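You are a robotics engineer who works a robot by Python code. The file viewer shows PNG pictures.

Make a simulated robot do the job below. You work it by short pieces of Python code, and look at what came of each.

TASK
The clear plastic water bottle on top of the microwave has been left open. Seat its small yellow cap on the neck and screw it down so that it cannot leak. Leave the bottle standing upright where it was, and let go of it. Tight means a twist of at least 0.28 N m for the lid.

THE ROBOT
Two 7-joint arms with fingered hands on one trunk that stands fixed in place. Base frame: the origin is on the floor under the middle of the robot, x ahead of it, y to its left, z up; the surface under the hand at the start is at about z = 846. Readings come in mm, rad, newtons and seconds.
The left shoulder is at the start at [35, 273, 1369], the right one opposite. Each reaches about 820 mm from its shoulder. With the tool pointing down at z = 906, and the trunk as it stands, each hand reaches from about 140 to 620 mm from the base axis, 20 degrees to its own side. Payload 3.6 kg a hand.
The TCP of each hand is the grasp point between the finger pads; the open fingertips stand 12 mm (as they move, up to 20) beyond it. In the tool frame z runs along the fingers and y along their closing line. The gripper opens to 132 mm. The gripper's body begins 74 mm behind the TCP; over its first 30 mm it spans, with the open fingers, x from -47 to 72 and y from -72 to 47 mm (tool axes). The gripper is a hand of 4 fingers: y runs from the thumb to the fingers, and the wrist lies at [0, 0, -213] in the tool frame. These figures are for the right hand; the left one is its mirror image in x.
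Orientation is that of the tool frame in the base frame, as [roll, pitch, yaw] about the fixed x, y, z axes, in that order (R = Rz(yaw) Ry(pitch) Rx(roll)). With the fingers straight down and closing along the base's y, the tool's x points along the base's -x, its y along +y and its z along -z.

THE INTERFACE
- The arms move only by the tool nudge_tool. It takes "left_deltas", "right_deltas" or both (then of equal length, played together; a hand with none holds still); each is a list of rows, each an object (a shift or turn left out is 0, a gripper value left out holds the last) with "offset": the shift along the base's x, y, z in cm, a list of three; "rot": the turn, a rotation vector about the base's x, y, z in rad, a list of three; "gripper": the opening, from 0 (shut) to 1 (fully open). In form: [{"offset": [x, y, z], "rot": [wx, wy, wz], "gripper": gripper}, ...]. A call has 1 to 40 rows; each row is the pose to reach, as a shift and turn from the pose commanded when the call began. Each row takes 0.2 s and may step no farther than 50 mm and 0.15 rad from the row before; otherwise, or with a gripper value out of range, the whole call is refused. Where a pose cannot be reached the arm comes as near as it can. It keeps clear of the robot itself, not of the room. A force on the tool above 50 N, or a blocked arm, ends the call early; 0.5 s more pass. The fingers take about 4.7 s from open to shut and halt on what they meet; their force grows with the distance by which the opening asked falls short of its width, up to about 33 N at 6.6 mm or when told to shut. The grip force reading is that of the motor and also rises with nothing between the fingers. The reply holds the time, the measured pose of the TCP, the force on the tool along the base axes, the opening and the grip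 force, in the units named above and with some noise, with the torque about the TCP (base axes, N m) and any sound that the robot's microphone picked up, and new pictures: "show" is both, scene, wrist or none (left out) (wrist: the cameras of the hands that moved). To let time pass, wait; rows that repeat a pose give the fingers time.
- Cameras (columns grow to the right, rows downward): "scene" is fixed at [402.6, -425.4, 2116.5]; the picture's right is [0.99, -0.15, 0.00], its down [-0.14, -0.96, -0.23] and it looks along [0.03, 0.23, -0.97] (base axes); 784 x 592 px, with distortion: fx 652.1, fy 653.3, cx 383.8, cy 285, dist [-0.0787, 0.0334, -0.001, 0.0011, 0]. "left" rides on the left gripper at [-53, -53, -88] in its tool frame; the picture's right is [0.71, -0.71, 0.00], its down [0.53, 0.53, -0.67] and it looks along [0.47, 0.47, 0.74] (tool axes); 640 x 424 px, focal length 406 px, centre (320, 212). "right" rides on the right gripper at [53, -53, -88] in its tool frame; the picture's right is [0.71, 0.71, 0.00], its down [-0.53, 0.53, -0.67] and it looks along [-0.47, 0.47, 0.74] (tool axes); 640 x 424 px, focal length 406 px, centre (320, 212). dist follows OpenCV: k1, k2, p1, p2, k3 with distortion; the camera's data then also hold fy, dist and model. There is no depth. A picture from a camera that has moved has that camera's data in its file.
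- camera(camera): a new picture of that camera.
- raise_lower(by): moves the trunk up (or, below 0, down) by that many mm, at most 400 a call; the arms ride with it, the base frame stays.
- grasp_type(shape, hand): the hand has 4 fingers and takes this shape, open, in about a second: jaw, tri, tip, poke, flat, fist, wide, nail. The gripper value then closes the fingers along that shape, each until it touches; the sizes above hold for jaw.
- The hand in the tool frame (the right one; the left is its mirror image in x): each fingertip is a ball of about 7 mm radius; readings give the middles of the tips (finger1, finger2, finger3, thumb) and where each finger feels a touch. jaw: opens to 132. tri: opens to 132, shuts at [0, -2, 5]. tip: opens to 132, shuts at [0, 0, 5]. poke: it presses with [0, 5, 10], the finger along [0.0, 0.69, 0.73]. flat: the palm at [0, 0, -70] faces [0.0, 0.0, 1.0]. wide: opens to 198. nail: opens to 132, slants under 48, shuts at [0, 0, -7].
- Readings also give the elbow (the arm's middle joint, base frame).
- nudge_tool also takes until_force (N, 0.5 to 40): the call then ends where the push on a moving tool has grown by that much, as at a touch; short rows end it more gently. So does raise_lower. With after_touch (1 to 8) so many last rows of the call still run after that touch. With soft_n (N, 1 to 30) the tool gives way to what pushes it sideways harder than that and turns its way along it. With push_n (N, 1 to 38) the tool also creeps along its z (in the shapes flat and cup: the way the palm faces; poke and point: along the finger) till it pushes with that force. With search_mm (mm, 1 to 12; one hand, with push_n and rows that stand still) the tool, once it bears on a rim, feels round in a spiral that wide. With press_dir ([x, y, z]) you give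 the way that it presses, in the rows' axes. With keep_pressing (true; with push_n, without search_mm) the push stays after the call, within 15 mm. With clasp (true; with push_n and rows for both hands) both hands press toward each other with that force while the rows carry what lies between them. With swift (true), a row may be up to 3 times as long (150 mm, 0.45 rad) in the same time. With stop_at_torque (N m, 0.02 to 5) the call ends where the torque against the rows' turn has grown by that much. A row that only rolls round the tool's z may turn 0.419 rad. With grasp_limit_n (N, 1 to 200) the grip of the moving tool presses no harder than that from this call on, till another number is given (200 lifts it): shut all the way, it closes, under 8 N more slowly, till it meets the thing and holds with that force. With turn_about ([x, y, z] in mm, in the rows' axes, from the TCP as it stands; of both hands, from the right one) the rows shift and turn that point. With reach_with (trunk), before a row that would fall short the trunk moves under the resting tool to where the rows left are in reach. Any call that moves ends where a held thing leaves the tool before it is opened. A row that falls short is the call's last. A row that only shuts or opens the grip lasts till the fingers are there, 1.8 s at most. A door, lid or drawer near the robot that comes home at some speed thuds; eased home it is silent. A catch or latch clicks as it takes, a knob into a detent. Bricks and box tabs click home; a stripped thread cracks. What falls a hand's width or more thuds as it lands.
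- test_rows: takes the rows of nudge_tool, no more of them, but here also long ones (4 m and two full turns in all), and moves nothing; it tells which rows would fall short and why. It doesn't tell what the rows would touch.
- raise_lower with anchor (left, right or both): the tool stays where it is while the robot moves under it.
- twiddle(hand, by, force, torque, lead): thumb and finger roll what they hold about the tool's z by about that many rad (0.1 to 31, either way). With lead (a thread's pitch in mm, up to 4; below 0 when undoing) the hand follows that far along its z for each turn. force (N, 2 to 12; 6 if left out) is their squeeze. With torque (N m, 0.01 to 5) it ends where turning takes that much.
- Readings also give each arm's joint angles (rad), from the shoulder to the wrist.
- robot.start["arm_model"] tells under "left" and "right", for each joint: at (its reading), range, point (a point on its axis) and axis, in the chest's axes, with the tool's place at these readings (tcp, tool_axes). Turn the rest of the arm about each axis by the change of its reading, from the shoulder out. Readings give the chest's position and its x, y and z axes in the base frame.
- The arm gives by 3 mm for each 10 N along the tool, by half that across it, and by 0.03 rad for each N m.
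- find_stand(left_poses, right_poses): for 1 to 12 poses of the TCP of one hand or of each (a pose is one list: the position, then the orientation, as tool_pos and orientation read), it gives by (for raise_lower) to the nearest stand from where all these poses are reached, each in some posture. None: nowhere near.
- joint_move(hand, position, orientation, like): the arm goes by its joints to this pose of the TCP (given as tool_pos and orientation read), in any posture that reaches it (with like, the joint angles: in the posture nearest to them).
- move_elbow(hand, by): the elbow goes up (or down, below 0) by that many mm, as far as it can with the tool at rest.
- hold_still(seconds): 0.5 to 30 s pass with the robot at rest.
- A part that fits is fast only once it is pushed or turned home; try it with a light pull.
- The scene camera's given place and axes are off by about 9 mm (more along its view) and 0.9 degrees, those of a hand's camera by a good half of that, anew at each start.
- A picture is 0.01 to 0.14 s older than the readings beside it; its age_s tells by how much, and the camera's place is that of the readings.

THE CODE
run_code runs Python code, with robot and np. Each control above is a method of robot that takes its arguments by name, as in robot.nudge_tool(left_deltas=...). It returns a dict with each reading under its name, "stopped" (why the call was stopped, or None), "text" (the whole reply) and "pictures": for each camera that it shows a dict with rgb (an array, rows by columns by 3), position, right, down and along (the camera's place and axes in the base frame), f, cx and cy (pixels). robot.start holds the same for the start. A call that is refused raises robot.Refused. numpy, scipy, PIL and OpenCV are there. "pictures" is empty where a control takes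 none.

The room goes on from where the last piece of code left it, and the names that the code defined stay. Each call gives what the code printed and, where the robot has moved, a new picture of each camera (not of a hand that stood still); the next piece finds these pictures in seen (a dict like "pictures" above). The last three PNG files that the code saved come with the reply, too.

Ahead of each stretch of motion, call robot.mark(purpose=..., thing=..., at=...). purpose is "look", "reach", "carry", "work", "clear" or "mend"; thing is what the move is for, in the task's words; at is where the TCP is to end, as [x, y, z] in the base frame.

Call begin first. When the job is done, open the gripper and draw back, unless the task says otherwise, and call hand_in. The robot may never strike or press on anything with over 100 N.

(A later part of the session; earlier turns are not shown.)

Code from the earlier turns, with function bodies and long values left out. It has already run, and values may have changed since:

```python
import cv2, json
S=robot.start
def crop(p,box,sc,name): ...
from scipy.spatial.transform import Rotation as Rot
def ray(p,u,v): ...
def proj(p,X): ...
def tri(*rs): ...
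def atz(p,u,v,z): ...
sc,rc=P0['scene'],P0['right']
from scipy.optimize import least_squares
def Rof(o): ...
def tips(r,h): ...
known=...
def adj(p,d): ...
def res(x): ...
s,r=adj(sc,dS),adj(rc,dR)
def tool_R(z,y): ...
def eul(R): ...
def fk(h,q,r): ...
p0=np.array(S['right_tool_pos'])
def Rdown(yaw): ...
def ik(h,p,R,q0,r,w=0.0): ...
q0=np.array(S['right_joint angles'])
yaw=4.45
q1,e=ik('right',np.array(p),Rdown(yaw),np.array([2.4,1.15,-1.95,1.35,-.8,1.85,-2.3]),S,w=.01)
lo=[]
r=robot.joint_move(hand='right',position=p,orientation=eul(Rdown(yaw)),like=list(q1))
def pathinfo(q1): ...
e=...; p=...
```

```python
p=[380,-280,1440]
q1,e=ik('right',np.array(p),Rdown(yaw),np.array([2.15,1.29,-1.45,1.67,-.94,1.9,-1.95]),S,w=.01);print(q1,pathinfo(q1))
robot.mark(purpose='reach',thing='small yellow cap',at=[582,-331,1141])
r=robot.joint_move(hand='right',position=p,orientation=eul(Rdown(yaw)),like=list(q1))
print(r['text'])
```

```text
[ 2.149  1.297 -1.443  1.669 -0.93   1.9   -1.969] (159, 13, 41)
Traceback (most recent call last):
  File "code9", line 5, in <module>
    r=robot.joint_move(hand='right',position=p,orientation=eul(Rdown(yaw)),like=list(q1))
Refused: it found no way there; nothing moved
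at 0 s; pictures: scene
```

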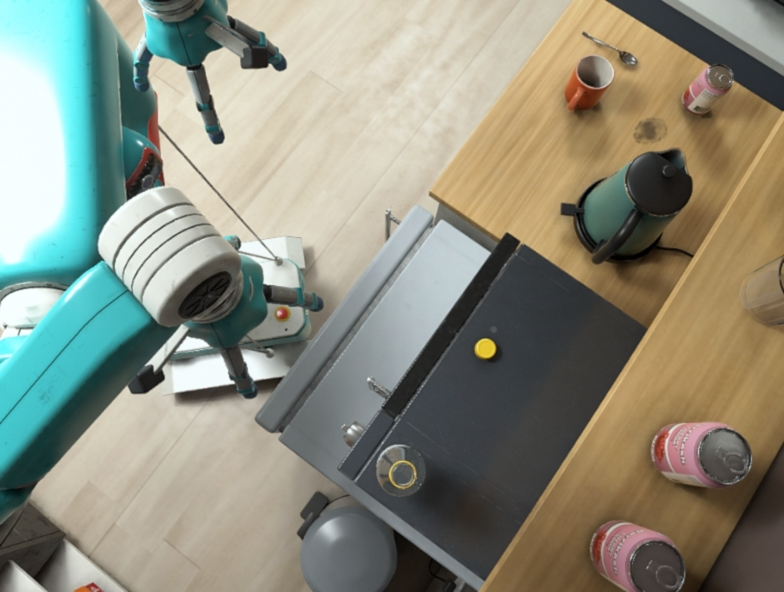

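```python
R0=Rof(S['right_orientation'])
def row(P,Q,p0,R0,g=None):
    d={'offset':[float(v) for v in (np.array(P)-p0)/10],'rot':[float(v) for v in Rot.from_matrix(Q@R0.T).as_rotvec()]}
    if g is not None:d['gripper']=float(g)
    return d
rows=[row(*fk('right',q0+a*(q1-q0),S)[:2],p0,R0) for a in np.linspace(.1,1,10)]
rows+=[row([560,-325,1280],Rdown(yaw),p0,R0),row([582,-331,1141],Rdown(yaw),p0,R0)]
print(robot.test_rows(right_deltas=rows)['text'])
for via in ([[300,-330,1400],[320,-330,1330]],[[280,-400,1400],[300,-380,1330]],[[300,-300,1380],[330,-300,1260]],[[340,-300,1420],[400,-300,1300]]):
    rows=[row(via[0],Rdown(1.5),p0,R0),row(via[1],Rdown(3),p0,R0),row([500,-320,1260],Rdown(4.45),p0,R0),row([582,-331,1200],Rdown(yaw),p0,R0),row([582,-331,1141],Rdown(yaw),p0,R0)]
    print(via,robot.test_rows(right_deltas=rows)['text'])
```

```text
right hand would fall short: row 8, 9, 10, 11, 12 (row 8: joint 2, 7 at its end (1 is at the shoulder); short by 14.0 mm and 1.658 rad; another posture of the arm reaches the last pose; with reach_with the robot looks for a place from which the rows are in reach)
right fingertips at the last pose, as now bent (base frame): [[599.0, -262.0, 1138.0], [650.0, -350.0, 1138.0], [562.0, -401.0, 1138.0], [510.0, -312.0, 1138.0]]
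[[300, -330, 1400], [320, -330, 1330]] right hand would fall short: row 3, 4, 5 (row 3: joint 1, 2, 7 at its end (1 is at the shoulder); short by 43.0 mm and 1.012 rad; another posture of the arm reaches the last pose; with reach_with the robot looks for a place from which the rows are in reach)
right fingertips at the last pose, as now bent (base frame): [[599.0, -262.0, 1138.0], [650.0, -350.0, 1138.0], [562.0, -401.0, 1138.0], [510.0, -312.0, 1138.0]]
[[280, -400, 1400], [300, -380, 1330]] right hand would fall short: row 3, 4, 5 (row 3: joint 2, 7 at its end (1 is at the shoulder); short by 44.0 mm and 0.942 rad; another posture of the arm reaches the last pose; with reach_with the robot looks for a place from which the rows are in reach)
right fingertips at the last pose, as now bent (base frame): [[599.0, -262.0, 1138.0], [650.0, -350.0, 1138.0], [562.0, -401.0, 1138.0], [510.0, -312.0, 1138.0]]
[[300, -300, 1380], [330, -300, 1260]] right hand would fall short: row 3, 4, 5 (row 3: joint 1, 2 at its end (1 is at the shoulder); short by 45.0 mm and 1.222 rad; another posture of the arm reaches the last pose; with reach_with the robot looks for a place from which the rows are in reach)
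right fingertips at the last pose, as now bent (base frame): [[599.0, -262.0, 1138.0], [650.0, -350.0, 1138.0], [562.0, -401.0, 1138.0], [510.0, -312.0, 1138.0]]
[[340, -300, 1420], [400, -300, 1300]] right hand would fall short: row 3, 4, 5 (row 3: joint 1, 2 at its end (1 is at the shoulder); short by 49.0 mm and 2.094 rad; another posture of the arm reaches the last pose; with reach_with the robot looks for a place from which the rows are in reach)
right fingertips at the last pose, as now bent (base frame): [[599.0, -262.0, 1138.0], [650.0, -350.0, 1138.0], [562.0, -401.0, 1138.0], [510.0, -312.0, 1138.0]]
at 0 s; pictures: scene
```

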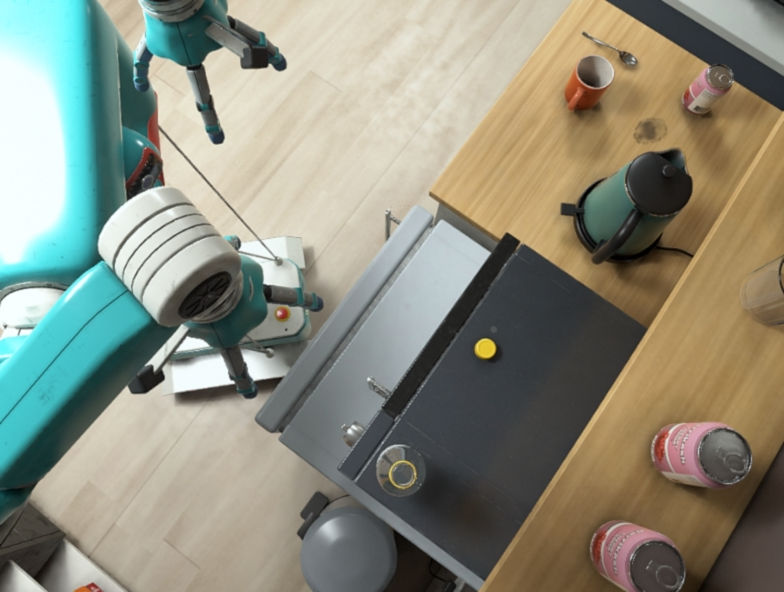

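```python
robot.mark(purpose='reach',thing='small yellow cap',at=[582,-331,1141])
done=False
for p in ([370,-300,1450],[350,-300,1430],[330,-310,1450],[310,-320,1440]):
  for yw in (4.45,3.6):
    for qs in ([2.45,1.35,-1.9,1.75,-.8,1.75,-2.0],[2.0,1.4,-1.25,1.8,-.94,1.9,-1.9]):
        q1,e=ik('right',np.array(p),Rdown(yw),np.array(qs),S,w=.01);pi=pathinfo(q1);print(p,yw,q1,round(e,3),pi)
        if e>.01 or pi[2]<35: continue
        try:
            r=robot.joint_move(hand='right',position=p,orientation=[float(v) for v in eul(Rdown(yw))],like=[float(v) for v in q1]);done=True;print(r['text']);break
        except robot.Refused as ex: print(ex)
    if done:break
  if done:break
```

```text
[370, -300, 1450] 4.45 [ 2.467  1.334 -1.87   1.668 -0.825  1.801 -2.123] 0.0 (158, 21, 42)
it found no way there; nothing moved
[370, -300, 1450] 4.45 [ 2.055  1.335 -1.282  1.669 -0.958  1.997 -1.957] 0.0 (160, 16, 50)
t: 5.8
left_tool_pos: [288.2, -36.9, 1509.1]
left_orientation: [3.142, 0.0, 3.141]
left_wrist_force: [-0.3, -0.6, 0.2]
left_moment: [0.04, 0.02, 0.02]
left_gripper_width: 131.7
left_finger_force: 0.2
left_shape: jaw
left_fingertips: [[-74.0, -0.2, 5.1], [0.4, 72.3, 5.1], [73.1, 0.1, 4.5], [0.0, -73.7, 5.0]]
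left_joint angles: [2.318, 0.407, -1.028, 1.159, -0.915, 2.011, -0.037]
left_elbow: [256.7, 213.6, 1585.6]
right_tool_pos: [369.7, -299.4, 1449.8]
right_orientation: [3.141, 0.001, 1.304]
right_wrist_force: [-0.3, -0.2, -0.2]
right_moment: [0.0, -0.01, 0.0]
right_gripper_width: 131.8
right_finger_force: 0.1
right_shape: jaw
right_fingertips: [[72.1, -0.1, 5.0], [0.5, 72.4, 5.0], [-71.8, 0.0, 5.8], [0.1, -72.9, 5.2]]
right_joint angles: [2.044, 1.332, -1.26, 1.667, -0.96, 2.009, -1.946]
right_elbow: [196.8, -488.6, 1528.1]
trunk travel left (down, up): [-613.0, 63.0]
chest position: [1.3, 0.1, 1335.3]
chest axes: [[1.0, -0.0001, -0.0017], [0.0001, 1.0, 0.0], [0.0017, 0.0, 1.0]]
at 6 s; pictures: scene, right
```

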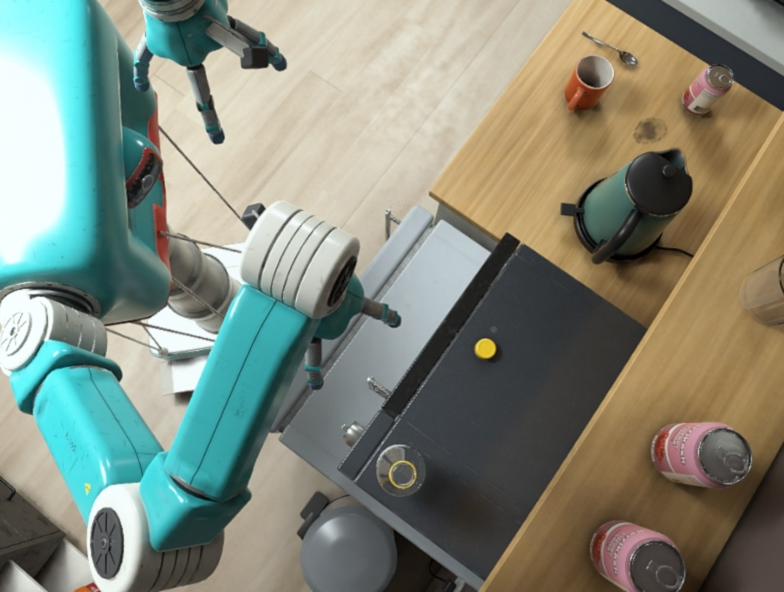

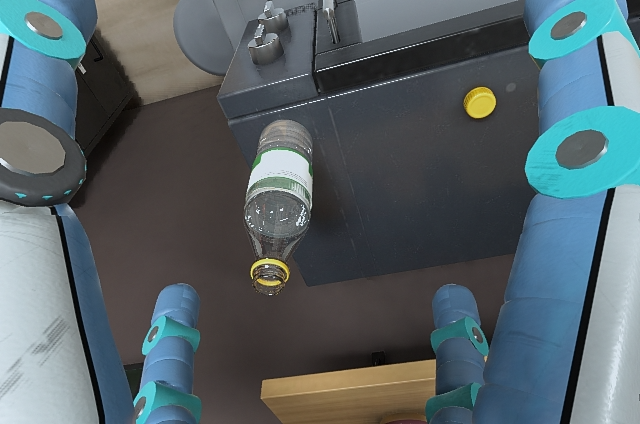

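```python
P1=dict(seen);r1=r
print({a:b for a,b in P1['right'].items() if a!='rgb'})
crop(P1['right'],(200,80,340,310),6,'a.png')
crop(P1['right'],(440,60,540,140),10,'b.png')
crop(P1['scene'],(290,290,440,510),6,'c.png')
```

```text
{'position': array([ 331.9, -235.3, 1539.1]), 'right': array([ 0.868,  0.497, -0.002]), 'down': array([ 0.37 , -0.645,  0.669]), 'along': array([ 0.331, -0.581, -0.743]), 'f': 406.0, 'cx': 320.0, 'cy': 212.0, 'age_s': 0.024}
at 6 s; pictures: a.png, b.png, c.png
```

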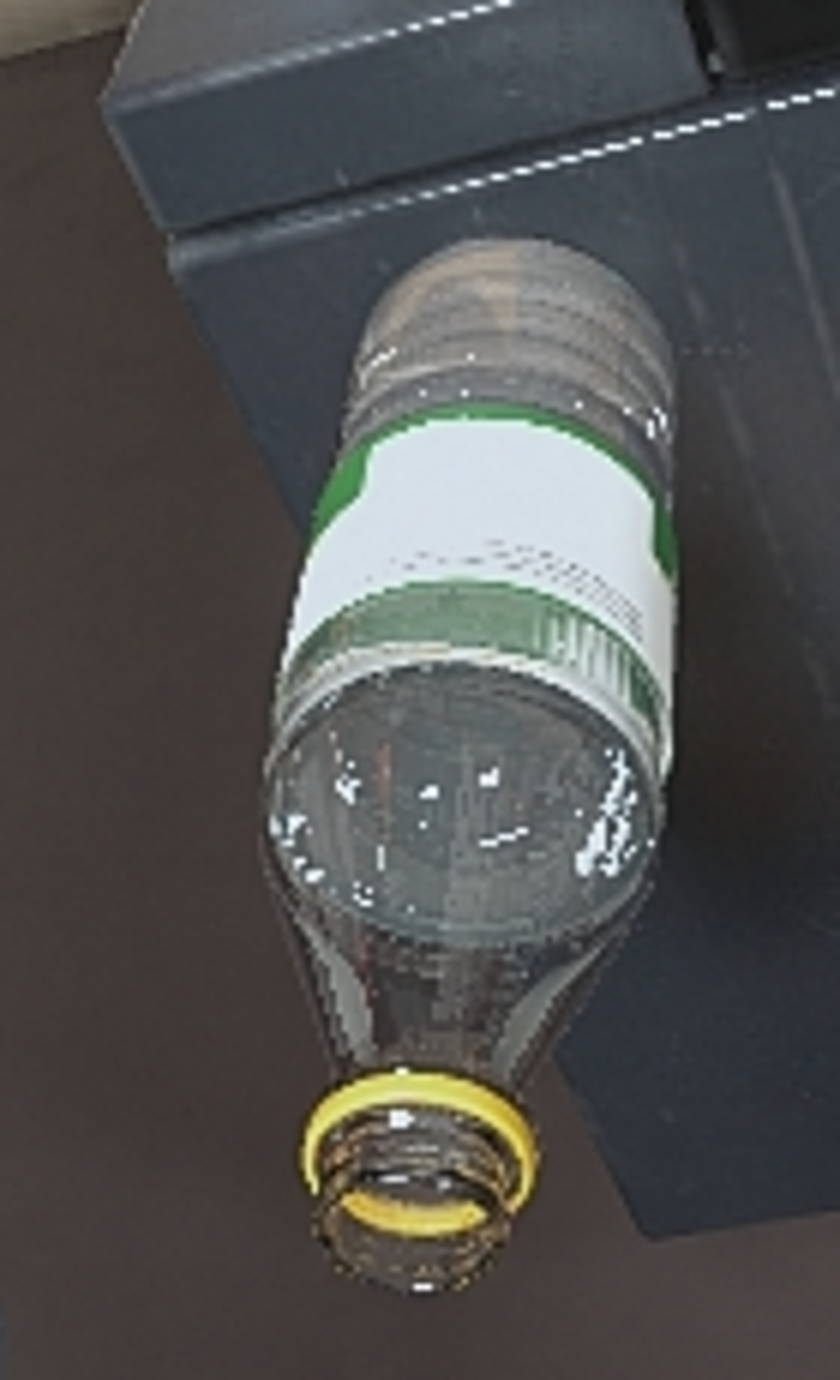

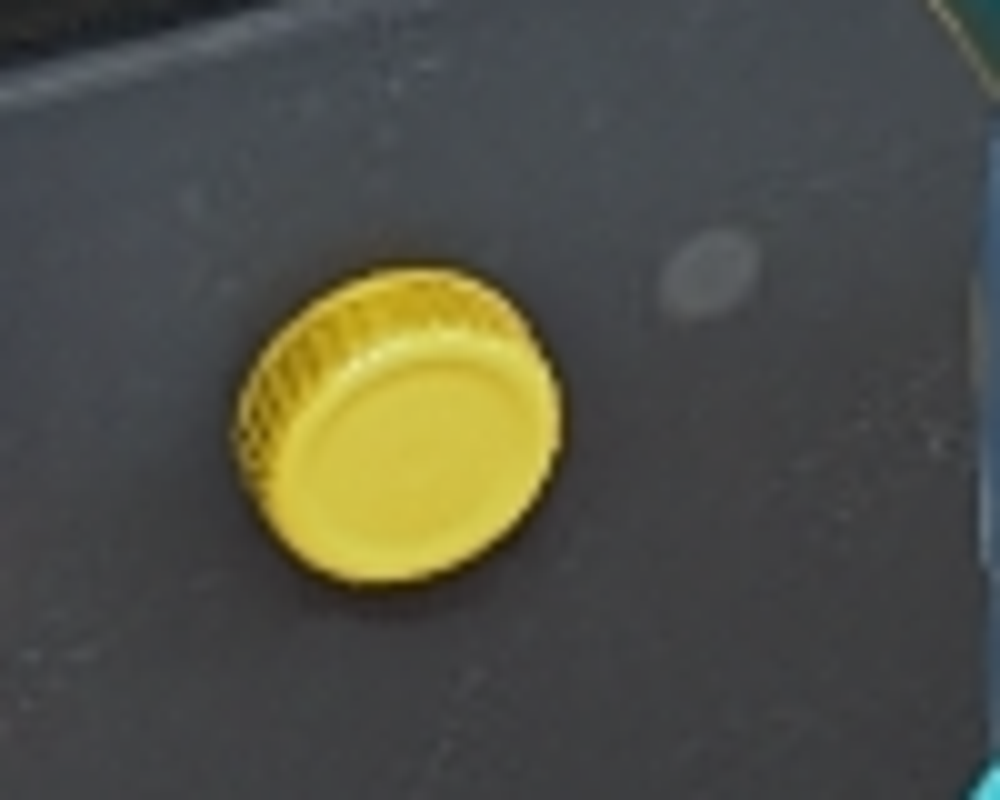

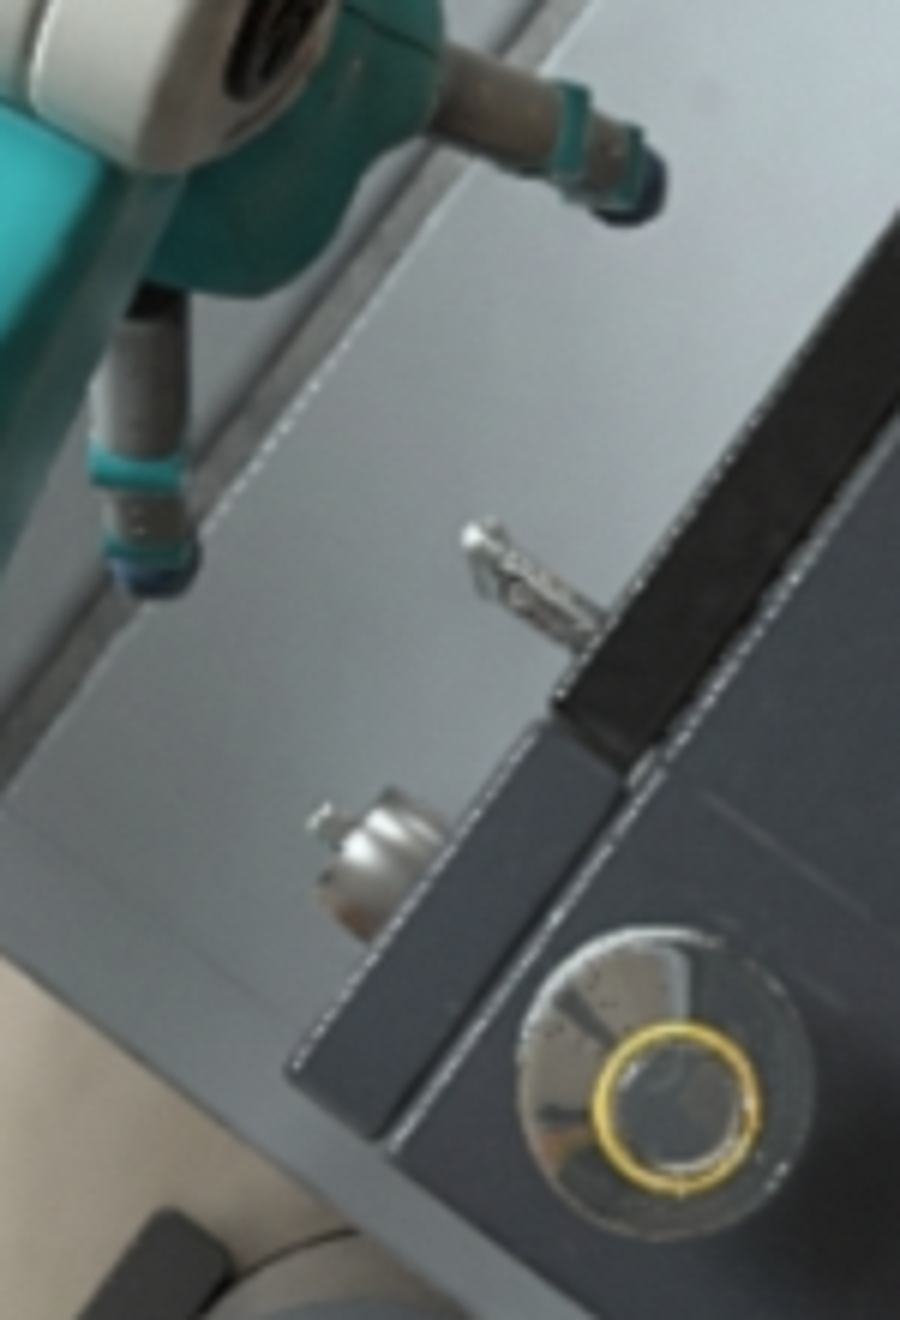

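```python
def c2(x0,y0,s,u,v): return (x0+u/s-.5,y0+v/s-.5)
views={'s':sc,'r0':rc,'r1':P1['right']}
obs={'cap':{'s':(485.5,347.7),'r0':(139.25,121),'r1':c2(440,60,10,412,459)},
'spot':{'s':(493.3,328.9),'r0':(154.25,138.5),'r1':c2(440,60,10,710,274)},
'c1':{'s':(507,233),'r0':(223.5,215)},'c2':{'s':(521,243),'r0':(205,215)},'cc':{'s':(430,193),'r0':(336,159)},'fr':{'s':(441,220),'r0':(311,144)},'mug':{'s':(595,72),'r0':(281,297)},
'ring':{'s':c2(290,290,6,677,1107),'r1':c2(200,80,6,421,1158)},
'm1':{'s':c2(290,290,6,287,1075),'r1':c2(200,80,6,103,105)},
'm2':{'s':c2(290,290,6,375,1141),'r1':c2(200,80,6,166,232)},
'm3':{'s':c2(290,290,6,622,785),'r1':c2(200,80,6,707,92)},
}
T1=tips(r1,'right');print(T1,proj(s,T1),proj(P1['right'],T1))
kn=[('s',X,uv,1.2) for X,uv in known]+[('s',T1[1],c2(290,290,6,627,185),1.2),('s',T1[2],c2(290,290,6,157,560),1.2)]
def cams(x): return {k:adj(v,x[:6] if k[0]=='s' else x[6:12]) for k,v in views.items()}
def BA():
    def res(x):
        C=cams(x);o=[]
        for k,X,uv,sg in kn:o+=list((proj(C[k],X)[0]-uv)/sg)
        for n,ob in obs.items():
            X,_=tri(*[ray(C[k],*uv) for k,uv in ob.items()])
            for k,uv in ob.items(): o+=list((proj(C[k],X)[0]-uv)/(1 if k=='s' else 1.3))
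        return np.array(o+list(x[:3]/[6,6,10])+list(x[3:6]/.01)+list(x[6:9]/3.5)+list(x[9:12]/.006))
    f=least_squares(res,np.zeros(12),x_scale=[1,1,1,.001,.001,.001]*2);print(f.x,f.cost)
    C=cams(f.x);pt={}
    for n,ob in obs.items():
        X,e=tri(*[ray(C[k],*uv) for k,uv in ob.items()]);pt[n]=X;print(n,X.round(1),e)
    return f.x,C,pt
xb,C,pt=BA()
print(proj(C['r1'],T1))
def onaxis(c,uv,xy):
    return tri(ray(c,*uv),(np.array([xy[0],xy[1],0.]),np.array([0,0,1.])))
print('lip',onaxis(C['r1'],c2(200,80,6,413,1232),pt['ring']))
# shelf front edge: plane from the scene camera
o,a=ray(C['s'],646,329);_,b=ray(C['s'],483,585);n=np.cross(a,b)
for uv in ((263,380),(261,397),(434,360),(434,378)):
    o2,d=ray(C['r1'],*uv);print('shelf',o2+d*((o-o2)@n)/(d@n))
```

```text
[[ 388.614 -229.83  1444.728]
 [ 439.672 -318.011 1444.842]
 [ 350.772 -368.666 1444.072]
 [ 299.407 -280.09  1444.557]] [[333.386 246.752]
 [393.656 319.349]
 [316.354 381.037]
 [256.645 305.137]] [[566.615  -4.039]
 [458.819 291.697]
 [189.25  289.327]
 [ 81.33   -8.19 ]]
[ 8.424  4.952 -1.49  -0.005  0.004  0.012  0.656  2.465  1.717 -0.002 -0.003 -0.005] 7.275628625021996
cap [ 582.  -331.4 1142. ] [0.8, 0.5, 0.4]
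spot [ 602.1 -303.4 1128.4] [0.7, 0.7, 0.2]
c1 [ 655.6 -153.7 1121.3] [0.2, 0.2]
c2 [ 673.6 -174.8 1124.3] [0.7, 0.7]
cc [582.3  35.2 846. ] [1.9, 1.9]
fr [596.  -26.3 840. ] [0.3, 0.3]
mug [946.2 203.8 943.3] [1.3, 1.3]
ring [ 425.  -480.4 1329.4] [0.0, 0.0]
m1 [ 335.6 -470.2 1130.5] [0.2, 0.2]
m2 [ 354.7 -489.1 1129.9] [0.0, 0.0]
m3 [ 428.4 -413.9 1129.7] [0.3, 0.3]
[[571.448 -20.838]
 [459.429 285.745]
 [186.951 281.925]
 [ 75.546 -26.755]]
lip (array([ 425.122, -480.374, 1341.807]), [0.1, 0.1])
shelf [ 485.461 -621.408 1345.949]
shelf [ 483.509 -616.644 1365.492]
shelf [ 606.951 -498.283 1347.347]
shelf [ 601.211 -497.434 1366.623]
at 6 s; pictures: none, as the robot has not moved
```

```python
def jac(h,q,r):
    P,Q,_=fk(h,q,r);J=np.zeros((6,7))
    for i in range(7):
        d=np.array(q,float);d[i]+=1e-5;P2,Q2,_=fk(h,d,r)
        J[:,i]=np.r_[(P2-P)/1000,Rot.from_matrix(Q2@Q.T).as_rotvec()]/1e-5
    return P,Q,J
def track(h,q,r,path,R):
    q=np.array(q,float)
    for p in path:
        for _ in range(5):
            P,Q,J=jac(h,q,r);q+=np.linalg.pinv(J)@np.r_[(p-P)/1000,Rot.from_matrix(R@Q.T).as_rotvec()]
    return q
LIP=np.array([425,-480.4,1342])
def segd(a,b,x):
    u=b-a;t=np.clip((x-a)@u/(u@u),0,1);return np.linalg.norm(a+t*u-x)
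pa=np.array(r1['right_tool_pos'])
for tgt in ([560,-328,1290],[582,-331,1200],[582,-331,1142]):
    q=track('right',r1['right_joint angles'],r1,np.linspace(pa,tgt,20),Rdown(4.45));pts=fk('right',q,r1)[2]
    print(q,pts[3].round(),segd(pts[3],pts[5],LIP))
t=robot.test_rows(right_deltas=[{'offset':list((np.array(p)-pa)/10)} for p in ([560,-328,1290],[582,-331,1200],[582,-331,1142],[575,-340,1300],[520,-390,1385],[425,-480,1385])])
print({k:v for k,v in t.items() if k!='pictures'})
```

```text
[ 1.723  0.996 -1.414  1.104 -1.303  1.719 -2.404] [ 295. -433. 1453.] 156.97394444205344
[ 1.584  0.933 -1.453  1.063 -1.351  1.558 -2.438] [ 309. -428. 1410.] 111.84673950176405
[ 1.496  0.914 -1.478  1.086 -1.38   1.452 -2.425] [ 312. -431. 1384.] 91.55487285540902
{'stopped': None, 'text': 'every row is in reach\nright fingertips at the last pose, as now bent (base frame): [[444.0, -411.0, 1380.0], [495.0, -499.0, 1380.0], [407.0, -550.0, 1380.0], [355.0, -462.0, 1380.0]]', 'every row is in reach': '', 'right fingertips at the last pose, as now bent (base frame)': [[444.0, -411.0, 1380.0], [495.0, -499.0, 1380.0], [407.0, -550.0, 1380.0], [355.0, -462.0, 1380.0]]}
at 6 s; pictures: scene
```

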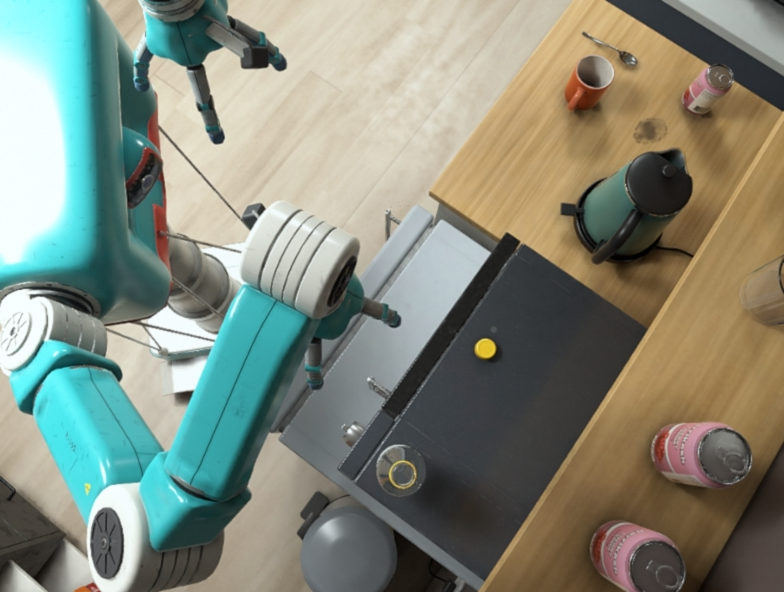

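```python
def ease(n): 
    t=np.arange(1,n+1)/n;return t*t*(3-2*t)
def brief(r,h='right'):
    print('stopped:',r['stopped'])
    print('\n'.join(l for l in r['text'].split('\n') if not l.startswith(('left_' if h=='right' else '###','chest axes'))))
cmd=np.array([370,-300,1450.])
tgt=np.array([582,-331.4,1205])
rows=[{'offset':[float(v) for v in (tgt-cmd)*[a**.85,a**.85,a**1.1]/10],'gripper':float(1-.53*a)} for a in ease(14)]
r=robot.nudge_tool(right_deltas=rows);cmd=tgt;brief(r);r2=r
```

```text
stopped: None
t: 9.3
right_tool_pos: [581.0, -331.9, 1204.0]
right_orientation: [3.141, 0.001, 1.304]
right_wrist_force: [-0.2, 0.2, 0.2]
right_moment: [-0.03, -0.01, -0.01]
right_gripper_width: 62.2
right_finger_force: 0.0
right_shape: jaw
right_fingertips: [[37.4, -0.3, 5.5], [0.3, 37.2, 4.6], [-37.1, 0.1, 4.7], [0.3, -37.3, 5.1]]
right_joint angles: [1.627, 0.941, -1.522, 1.065, -1.3, 1.538, -2.442]
right_elbow: [308.3, -427.0, 1421.5]
right joints allow a turn about the tool's z of: [5.585, -0.524]
trunk travel left (down, up): [-613.0, 63.0]
chest position: [1.7, -0.0, 1335.2]
at 9 s; pictures: scene, right
```

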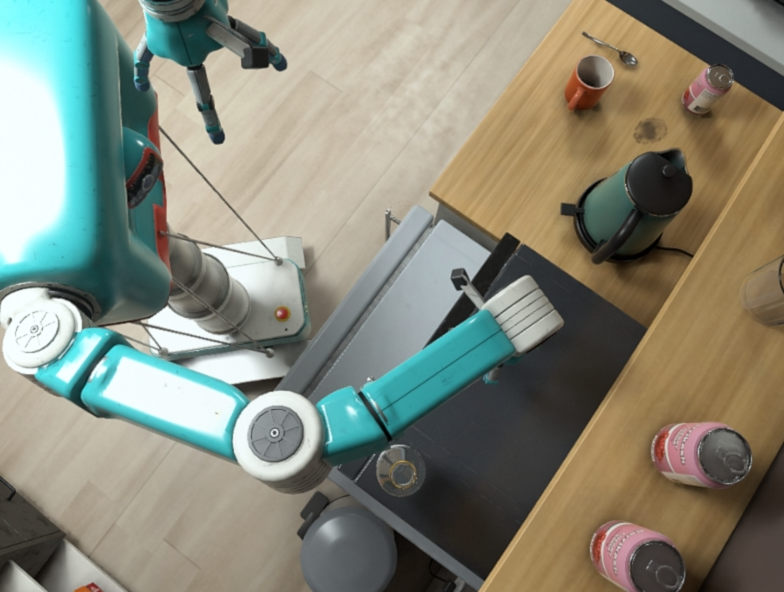

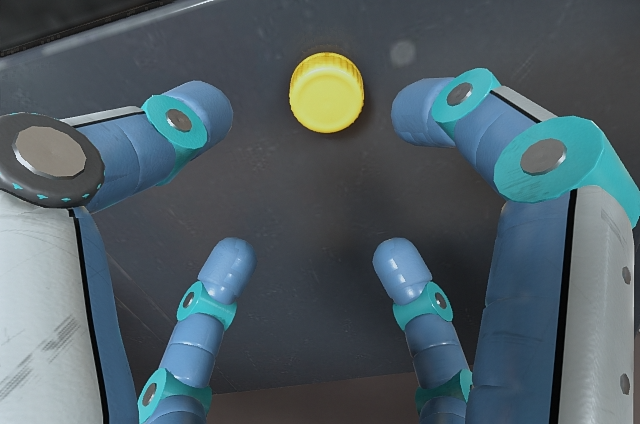

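```python
P2=dict(seen)
T2=tips(r2,'right');print(proj(P2['right'],T2),proj(adj(P2['right'],xb[6:]),T2))
print([406*7/((X-P2['right']['position'])@P2['right']['along']) for X in T2])
crop(P2['right'],(150,30,470,330),4,'a.png')
crop(P2['right'],(270,30,430,150),8,'b.png')
```

```text
[[425.045 102.069]
 [398.787 248.81 ]
 [241.804 248.663]
 [215.33  102.499]] [[426.009  89.514]
 [398.782 241.246]
 [239.83  240.307]
 [212.523  89.055]]
[np.float64(27.975060990411013), np.float64(20.8723184491767), np.float64(20.849789628189384), np.float64(28.063196778598165)]
at 9 s; pictures: a.png, b.png
```

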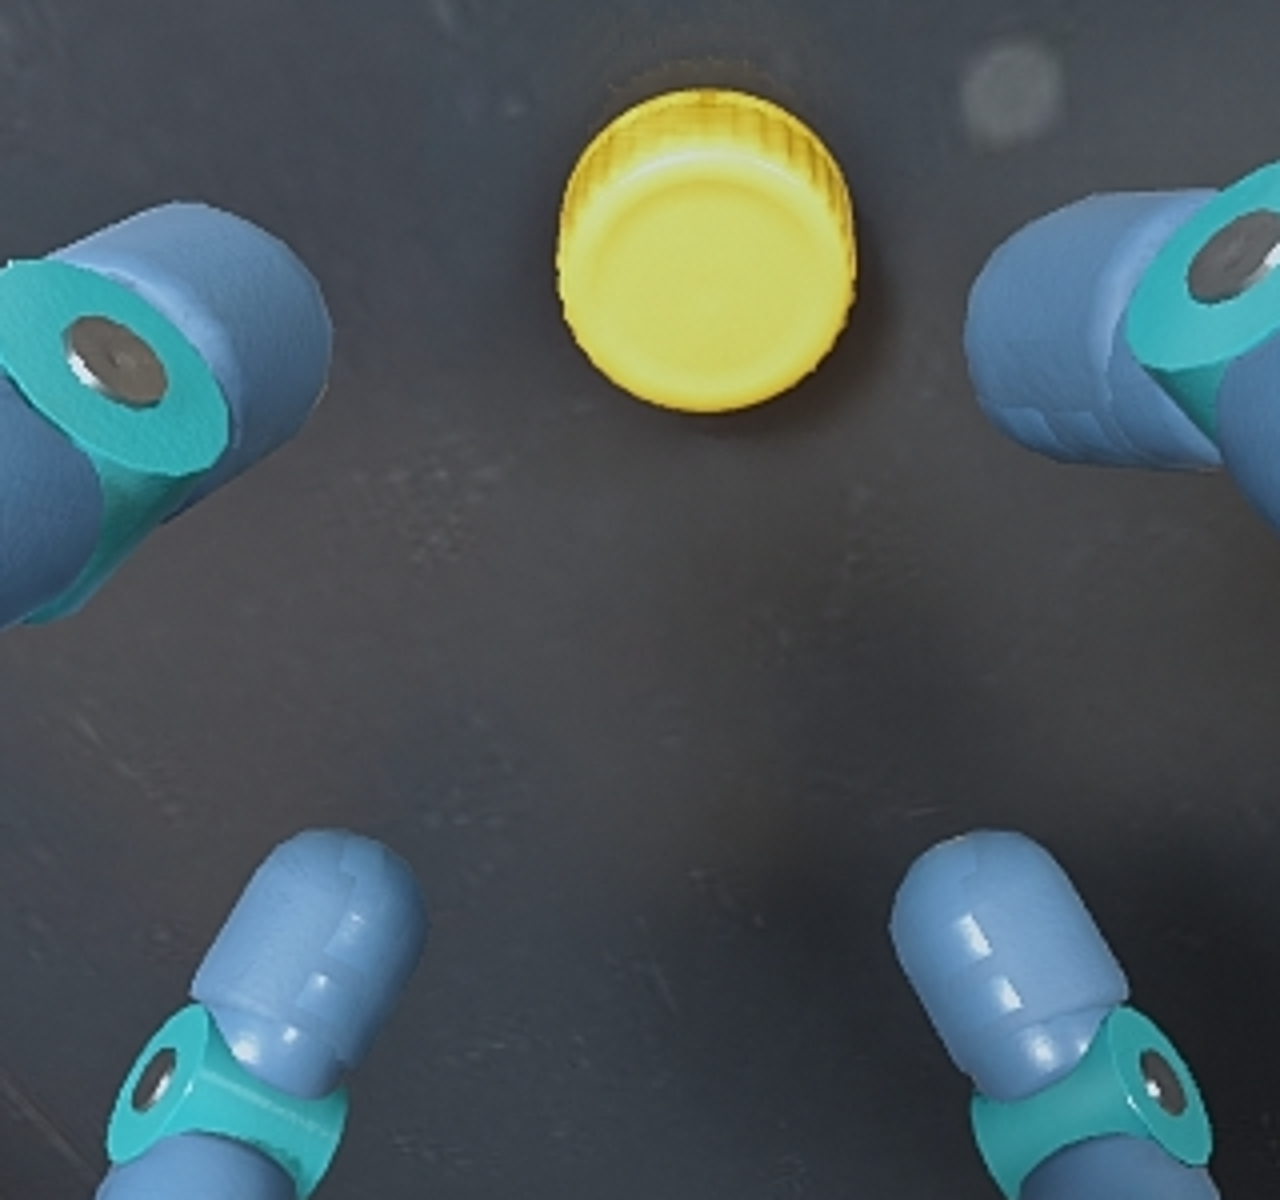

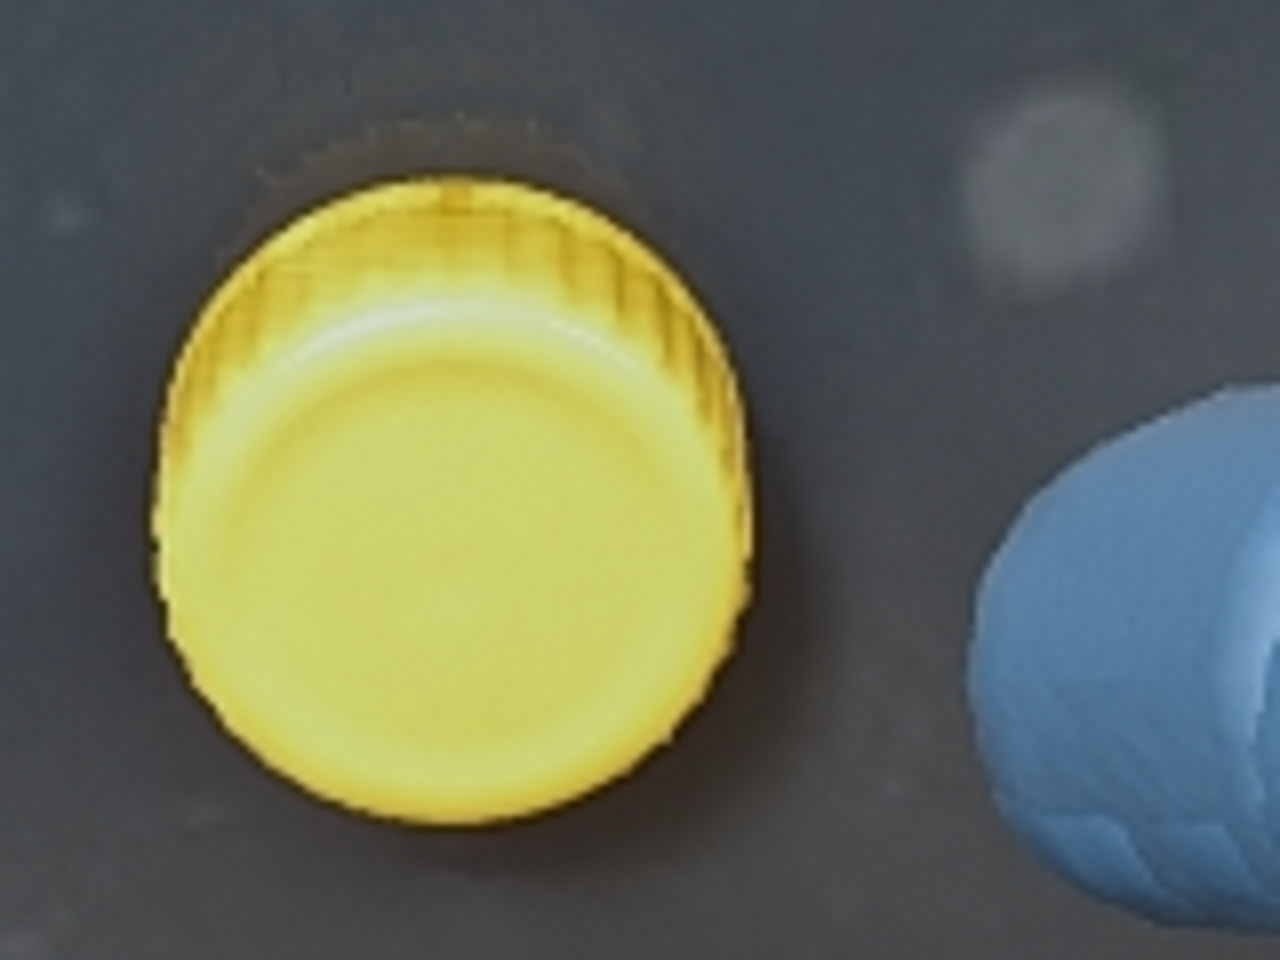

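```python
views['r2']=P2['right']
obs['cap']['r2']=c2(270,30,8,452,574);obs['spot']['r2']=c2(270,30,8,1063,184)
tipobs=[('r2',r2,0,(422,111.5)),('r2',r2,1,(396.5,261.5)),('r2',r2,2,(232.7,261.3)),('r2',r2,3,(200.7,113.3)),('r1',r1,1,(454,305)),('r1',r1,2,(178,304))]
def BA():
    def res(x):
        C=cams(x);o=[]
        for k,X,uv,sg in kn:o+=list((proj(C[k],X+[0,0,x[13]])[0]-uv)/sg)
        for k,rr,i,uv in tipobs:
            t=np.array(rr['right_fingertips'][i],float);t[:2]*=1+x[12]/np.linalg.norm(t[:2]);t[2]-=x[13]
            X=np.array(rr['right_tool_pos'])+Rof(rr['right_orientation'])@t
            o+=list((proj(C[k],X)[0]-uv)/2.5)
        for n,ob in obs.items():
            X,_=triw(C,ob)
            for k,uv in ob.items(): o+=list((proj(C[k],X)[0]-uv)/(1 if k=='s' else 1.3))
        return np.array(o+list(x[:3]/[6,6,10])+list(x[3:6]/.01)+list(x[6:9]/3.5)+list(x[9:12]/.006)+list((x[12:]-.7)/1.5))
    f=least_squares(res,np.zeros(14),x_scale=[1,1,1,.001,.001,.001]*2+[1,1]);print(f.x,f.cost)
    C=cams(f.x);pt={}
    for n,ob in obs.items():
        X,e=triw(C,ob);pt[n]=X;print(n,X.round(1),e)
    return f.x,C,pt
def triw(C,ob):
    rs=[ray(C[k],*uv) for k,uv in ob.items()];X,_=tri(*rs)
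    A=np.zeros((3,3));b=np.zeros(3)
    for (o,d),k in zip(rs,ob):
        M=(np.eye(3)-np.outer(d,d))*(C[k]['f']/np.linalg.norm(X-o))**2;A+=M;b+=M@o
    X=np.linalg.solve(A,b);return X,[round(float(np.linalg.norm(np.cross(X-o,d))),1) for o,d in rs]
xb,C,pt=BA()
c=C['r2'];zc=pt['cap'][2]
dia=np.linalg.norm(atz(c,*c2(270,30,8,153,540),zc-2)-atz(c,*c2(270,30,8,752,540),zc-2));print('dia',dia)
for z in np.arange(zc-18,zc-9,1.): print(round(zc-z),np.linalg.norm((atz(c,*c2(270,30,8,455,177),z)-pt['cap'])[:2]))
print('lip',onaxis(C['r1'],c2(200,80,6,413,1232),pt['ring']))
```

```text
[ 6.613  3.388 -4.608 -0.007  0.007  0.011  3.061 -4.349  1.42  -0.012 -0.007 -0.003  1.112  1.384] 16.12448482536231
cap [ 586.  -332.4 1134.7] [1.6, 1.3, 0.9, 0.3]
spot [ 605.8 -304.  1121.4] [1.3, 0.9, 0.9, 0.2]
c1 [ 658.8 -153.  1116.8] [0.3, 0.3]
c2 [ 677.1 -174.3 1119.7] [0.9, 0.9]
cc [584.5  34.3 846.9] [2.4, 2.8]
fr [598.4 -26.6 839.5] [0.4, 0.5]
mug [947.5 200.9 948.2] [1.2, 1.9]
ring [ 425.9 -481.8 1323.4] [0.1, 0.1]
m1 [ 335.4 -472.  1121.7] [0.6, 0.4]
m2 [ 354.7 -491.1 1121.4] [0.4, 0.2]
m3 [ 429.8 -415.  1120.9] [0.4, 0.2]
dia 30.95303231394849
18 13.085027781704708
17 13.470573108182135
16 13.856129094550901
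15 14.241694875046365
14 14.627269675167184
13 15.012852799960948
12 15.398443624068197
11 15.78404158322579
10 16.169646166984613
lip (array([ 425.973, -481.76 , 1335.946]), [0.1, 0.1])
at 9 s; pictures: none, as the robot has not moved
```

```python
def L(v): return [float(a) for a in v]
tgt=np.array([586.6,-332.0,1142])
rows=[{'offset':L((tgt-cmd)*a/10),'gripper':float(.47-.13*a)} for a in ease(6)]
r=robot.nudge_tool(right_deltas=rows);cmd=tgt;brief(r);r3=r
```

```text
stopped: None
t: 10.8
right_tool_pos: [586.2, -333.0, 1142.6]
right_orientation: [-3.14, 0.001, 1.304]
right_wrist_force: [1.0, 0.3, -1.0]
right_moment: [0.01, -0.01, 0.01]
right_gripper_width: 46.5
right_finger_force: 0.0
right_shape: jaw
right_fingertips: [[29.5, 0.2, 4.8], [-0.1, 28.5, 5.1], [-28.9, 0.3, 4.6], [-0.5, -28.9, 5.2]]
right_joint angles: [1.527, 0.904, -1.534, 1.058, -1.339, 1.435, -2.442]
right_elbow: [316.4, -428.4, 1390.5]
right joints allow a turn about the tool's z of: [5.585, -0.524]
trunk travel left (down, up): [-613.0, 63.0]
chest position: [1.7, -0.0, 1335.2]
at 11 s; pictures: scene, right
```

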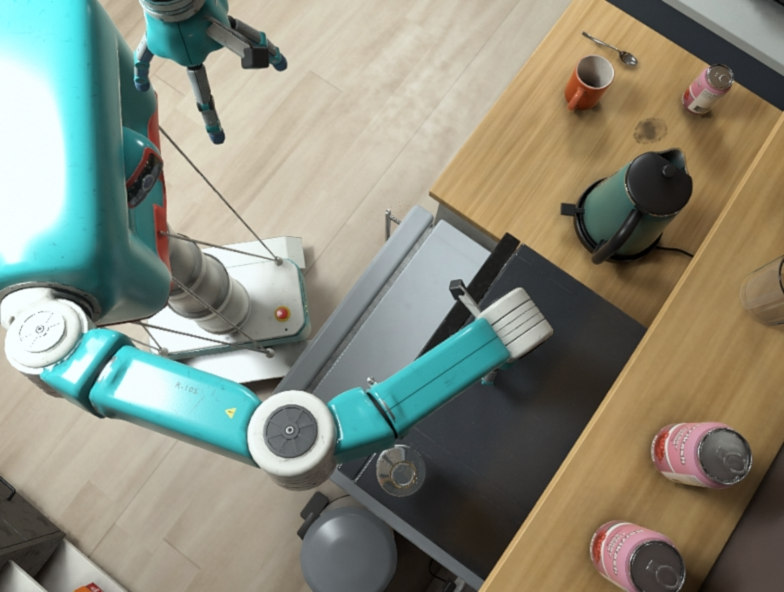

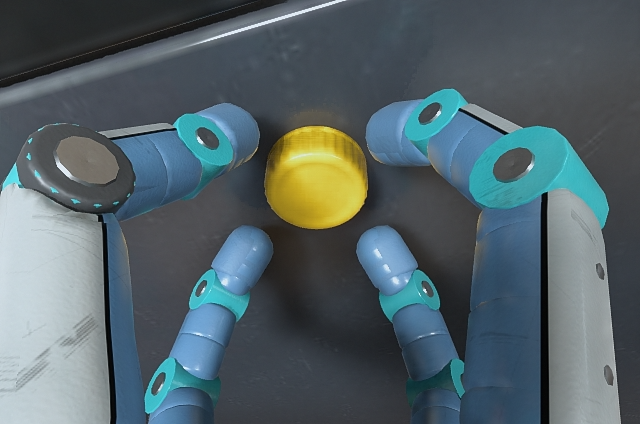

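```python
P3=dict(seen);views['r3']=P3['right']
def ymask(p):
    a=np.asarray(p['rgb']).astype(float);return (np.minimum(a[...,0],a[...,1]*1.3)-a[...,2])
def contour(p,thr=45,box=None):
    m=(ymask(p)>thr).astype(np.uint8);m=cv2.morphologyEx(m,cv2.MORPH_CLOSE,np.ones((5,5),np.uint8))
    cs,_=cv2.findContours(m,cv2.RETR_EXTERNAL,cv2.CHAIN_APPROX_NONE);return max(cs,key=cv2.contourArea)[:,0].astype(float)
A=np.linspace(0,2*np.pi,72,endpoint=False);U=np.stack([np.cos(A),np.sin(A)],1)
def circ(c,rad,z): return np.c_[c[0]+rad*U[:,0],c[1]+rad*U[:,1],np.full(72,z)]
def capm(x): return np.r_[circ(x,x[3],x[2]-x[4]),circ(x,x[3],x[2]-1.5),circ(x,x[3]-1.2,x[2])]
sup={k:(contour(views[k])@U.T).max(0)+.2 for k in ('r2','r3')}
C=cams(xb)
f=least_squares(lambda x:np.concatenate([(proj(C[k],capm(x))@U.T).max(0)-sup[k] for k in sup]),[586,-332,1135,15.5,13]);print(f.x,f.fun.std())
crop(P3['right'],(200,80,430,300),5,'a.png')
```

```text
[ 586.604 -332.797 1134.977   15.481   13.972] 0.5781979787986286
at 11 s; pictures: a.png
```

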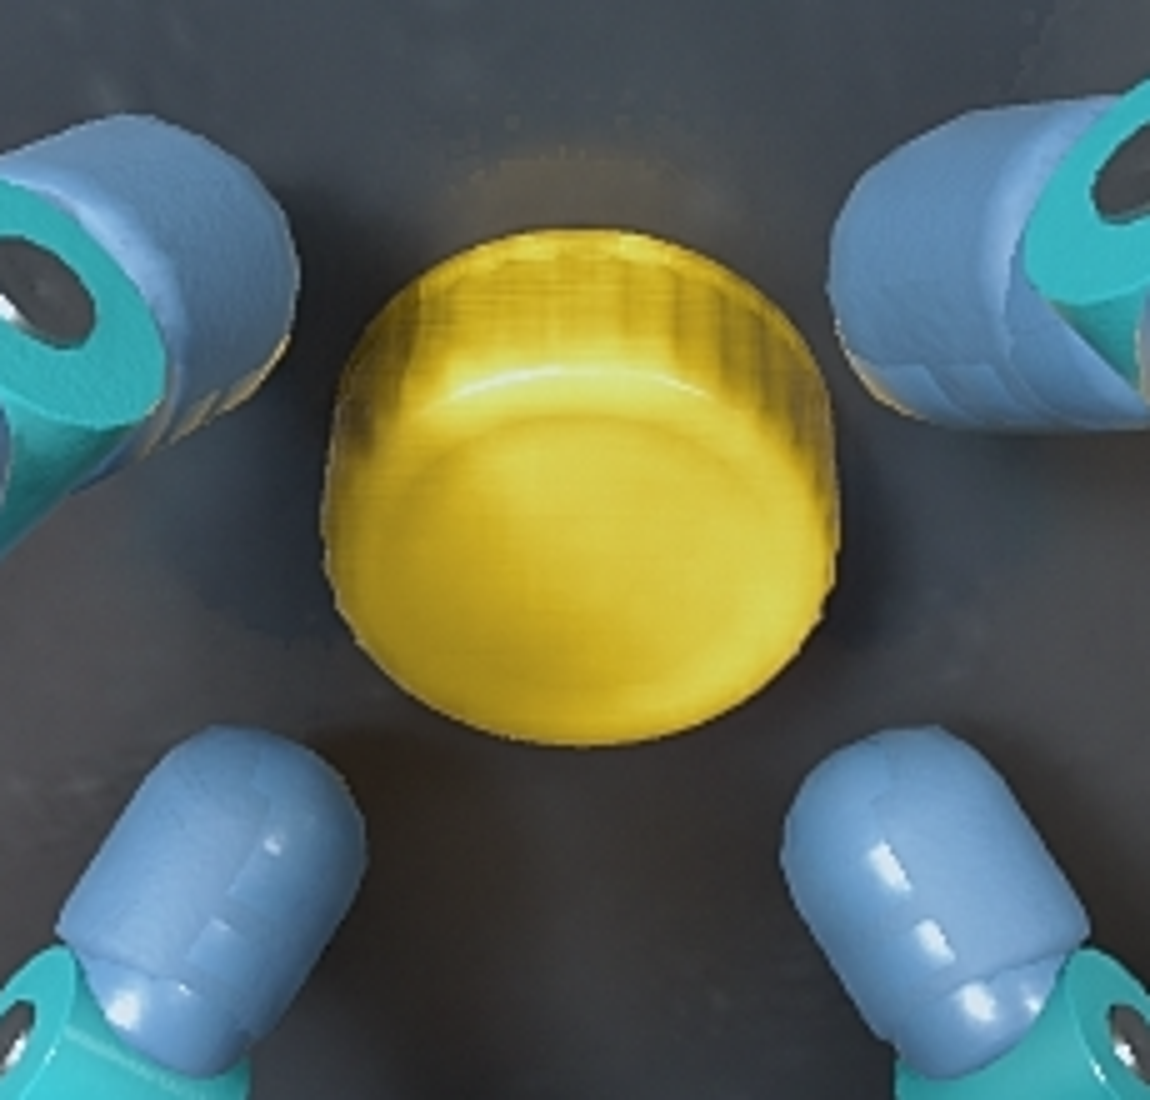

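```python
rows=[{'offset':[.03,.02,-d/10]} for d in (2,4,5.5,6.5,7.3,8,8.7,9.4,10.1,10.8,11.5,12.2,12.9)]
r=robot.nudge_tool(right_deltas=rows,until_force=2);brief(r)
```

```text
stopped: stopped in row 8 (right hand): the force on the tool changed by as much as was asked; the commanded pose now lies on the row's line, as far along as the tool got
t: 12.8
right_tool_pos: [586.4, -331.5, 1135.2]
right_orientation: [3.141, -0.001, 1.304]
right_wrist_force: [0.0, -0.6, 2.1]
right_moment: [0.05, -0.05, 0.01]
right_gripper_width: 46.0
right_finger_force: 0.1
right_shape: jaw
right_fingertips: [[29.5, 0.2, 4.8], [-0.1, 28.5, 5.1], [-28.9, 0.3, 4.6], [-0.5, -28.9, 5.2]]
right_touch: [[29.4, 0.2, 13.3], -, -, -]
right_joint angles: [1.515, 0.897, -1.534, 1.056, -1.342, 1.421, -2.442]
right_elbow: [313.6, -425.6, 1387.5]
right joints allow a turn about the tool's z of: [5.585, -0.524]
trunk travel left (down, up): [-613.0, 63.0]
chest position: [1.5, 0.2, 1335.3]
stopped in row 8 (right hand): the force on the tool changed by as much as was asked; the commanded pose now lies on the row's line, as far along as the tool got
at 13 s; pictures: scene, right
```

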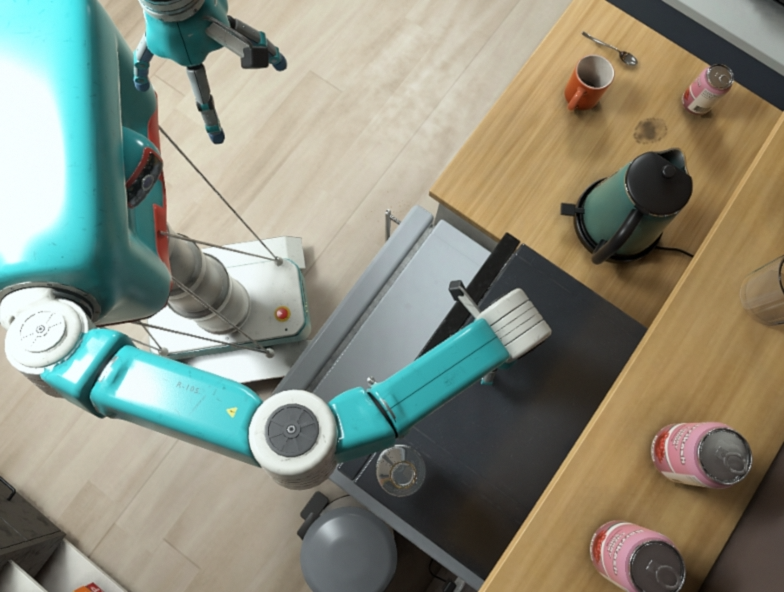

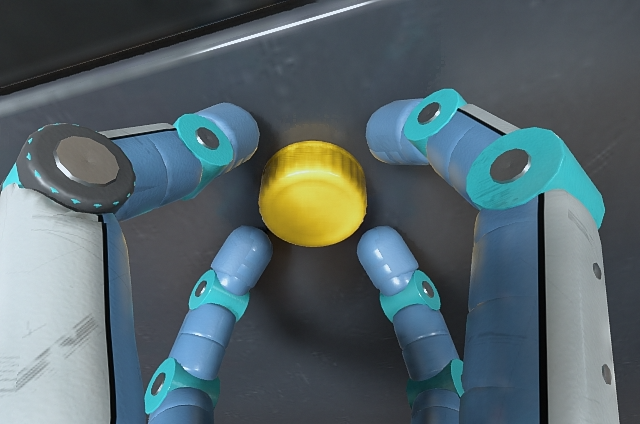

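```python
r=robot.nudge_tool(right_deltas=[{'offset':[0,-.07,.08],'gripper':.3},{'offset':[0,-.07,.08],'gripper':0}],grasp_limit_n=20);brief(r);r4=r
```

```text
stopped: None
t: 13.7
right_tool_pos: [587.5, -331.6, 1136.7]
right_orientation: [3.141, 0.001, 1.304]
right_wrist_force: [-0.4, 1.1, -1.0]
right_moment: [0.0, -0.01, 0.03]
right_gripper_width: 38.6
right_finger_force: 19.7
right_shape: jaw
right_fingertips: [[19.0, 0.7, 2.1], [0.3, 19.2, 2.1], [-20.3, 0.1, 1.7], [0.0, -20.4, 2.2]]
right_touch: [[15.8, 0.0, 0.8], [-0.1, 15.5, 0.4], [-15.6, 0.3, 1.4], [0.9, -15.6, 2.3]]
right_joint angles: [1.515, 0.895, -1.534, 1.047, -1.342, 1.424, -2.447]
right_elbow: [315.2, -425.2, 1383.9]
right joints allow a turn about the tool's z of: [5.585, -0.524]
trunk travel left (down, up): [-613.0, 63.0]
chest position: [1.6, 0.1, 1335.2]
at 14 s; pictures: scene, right
```

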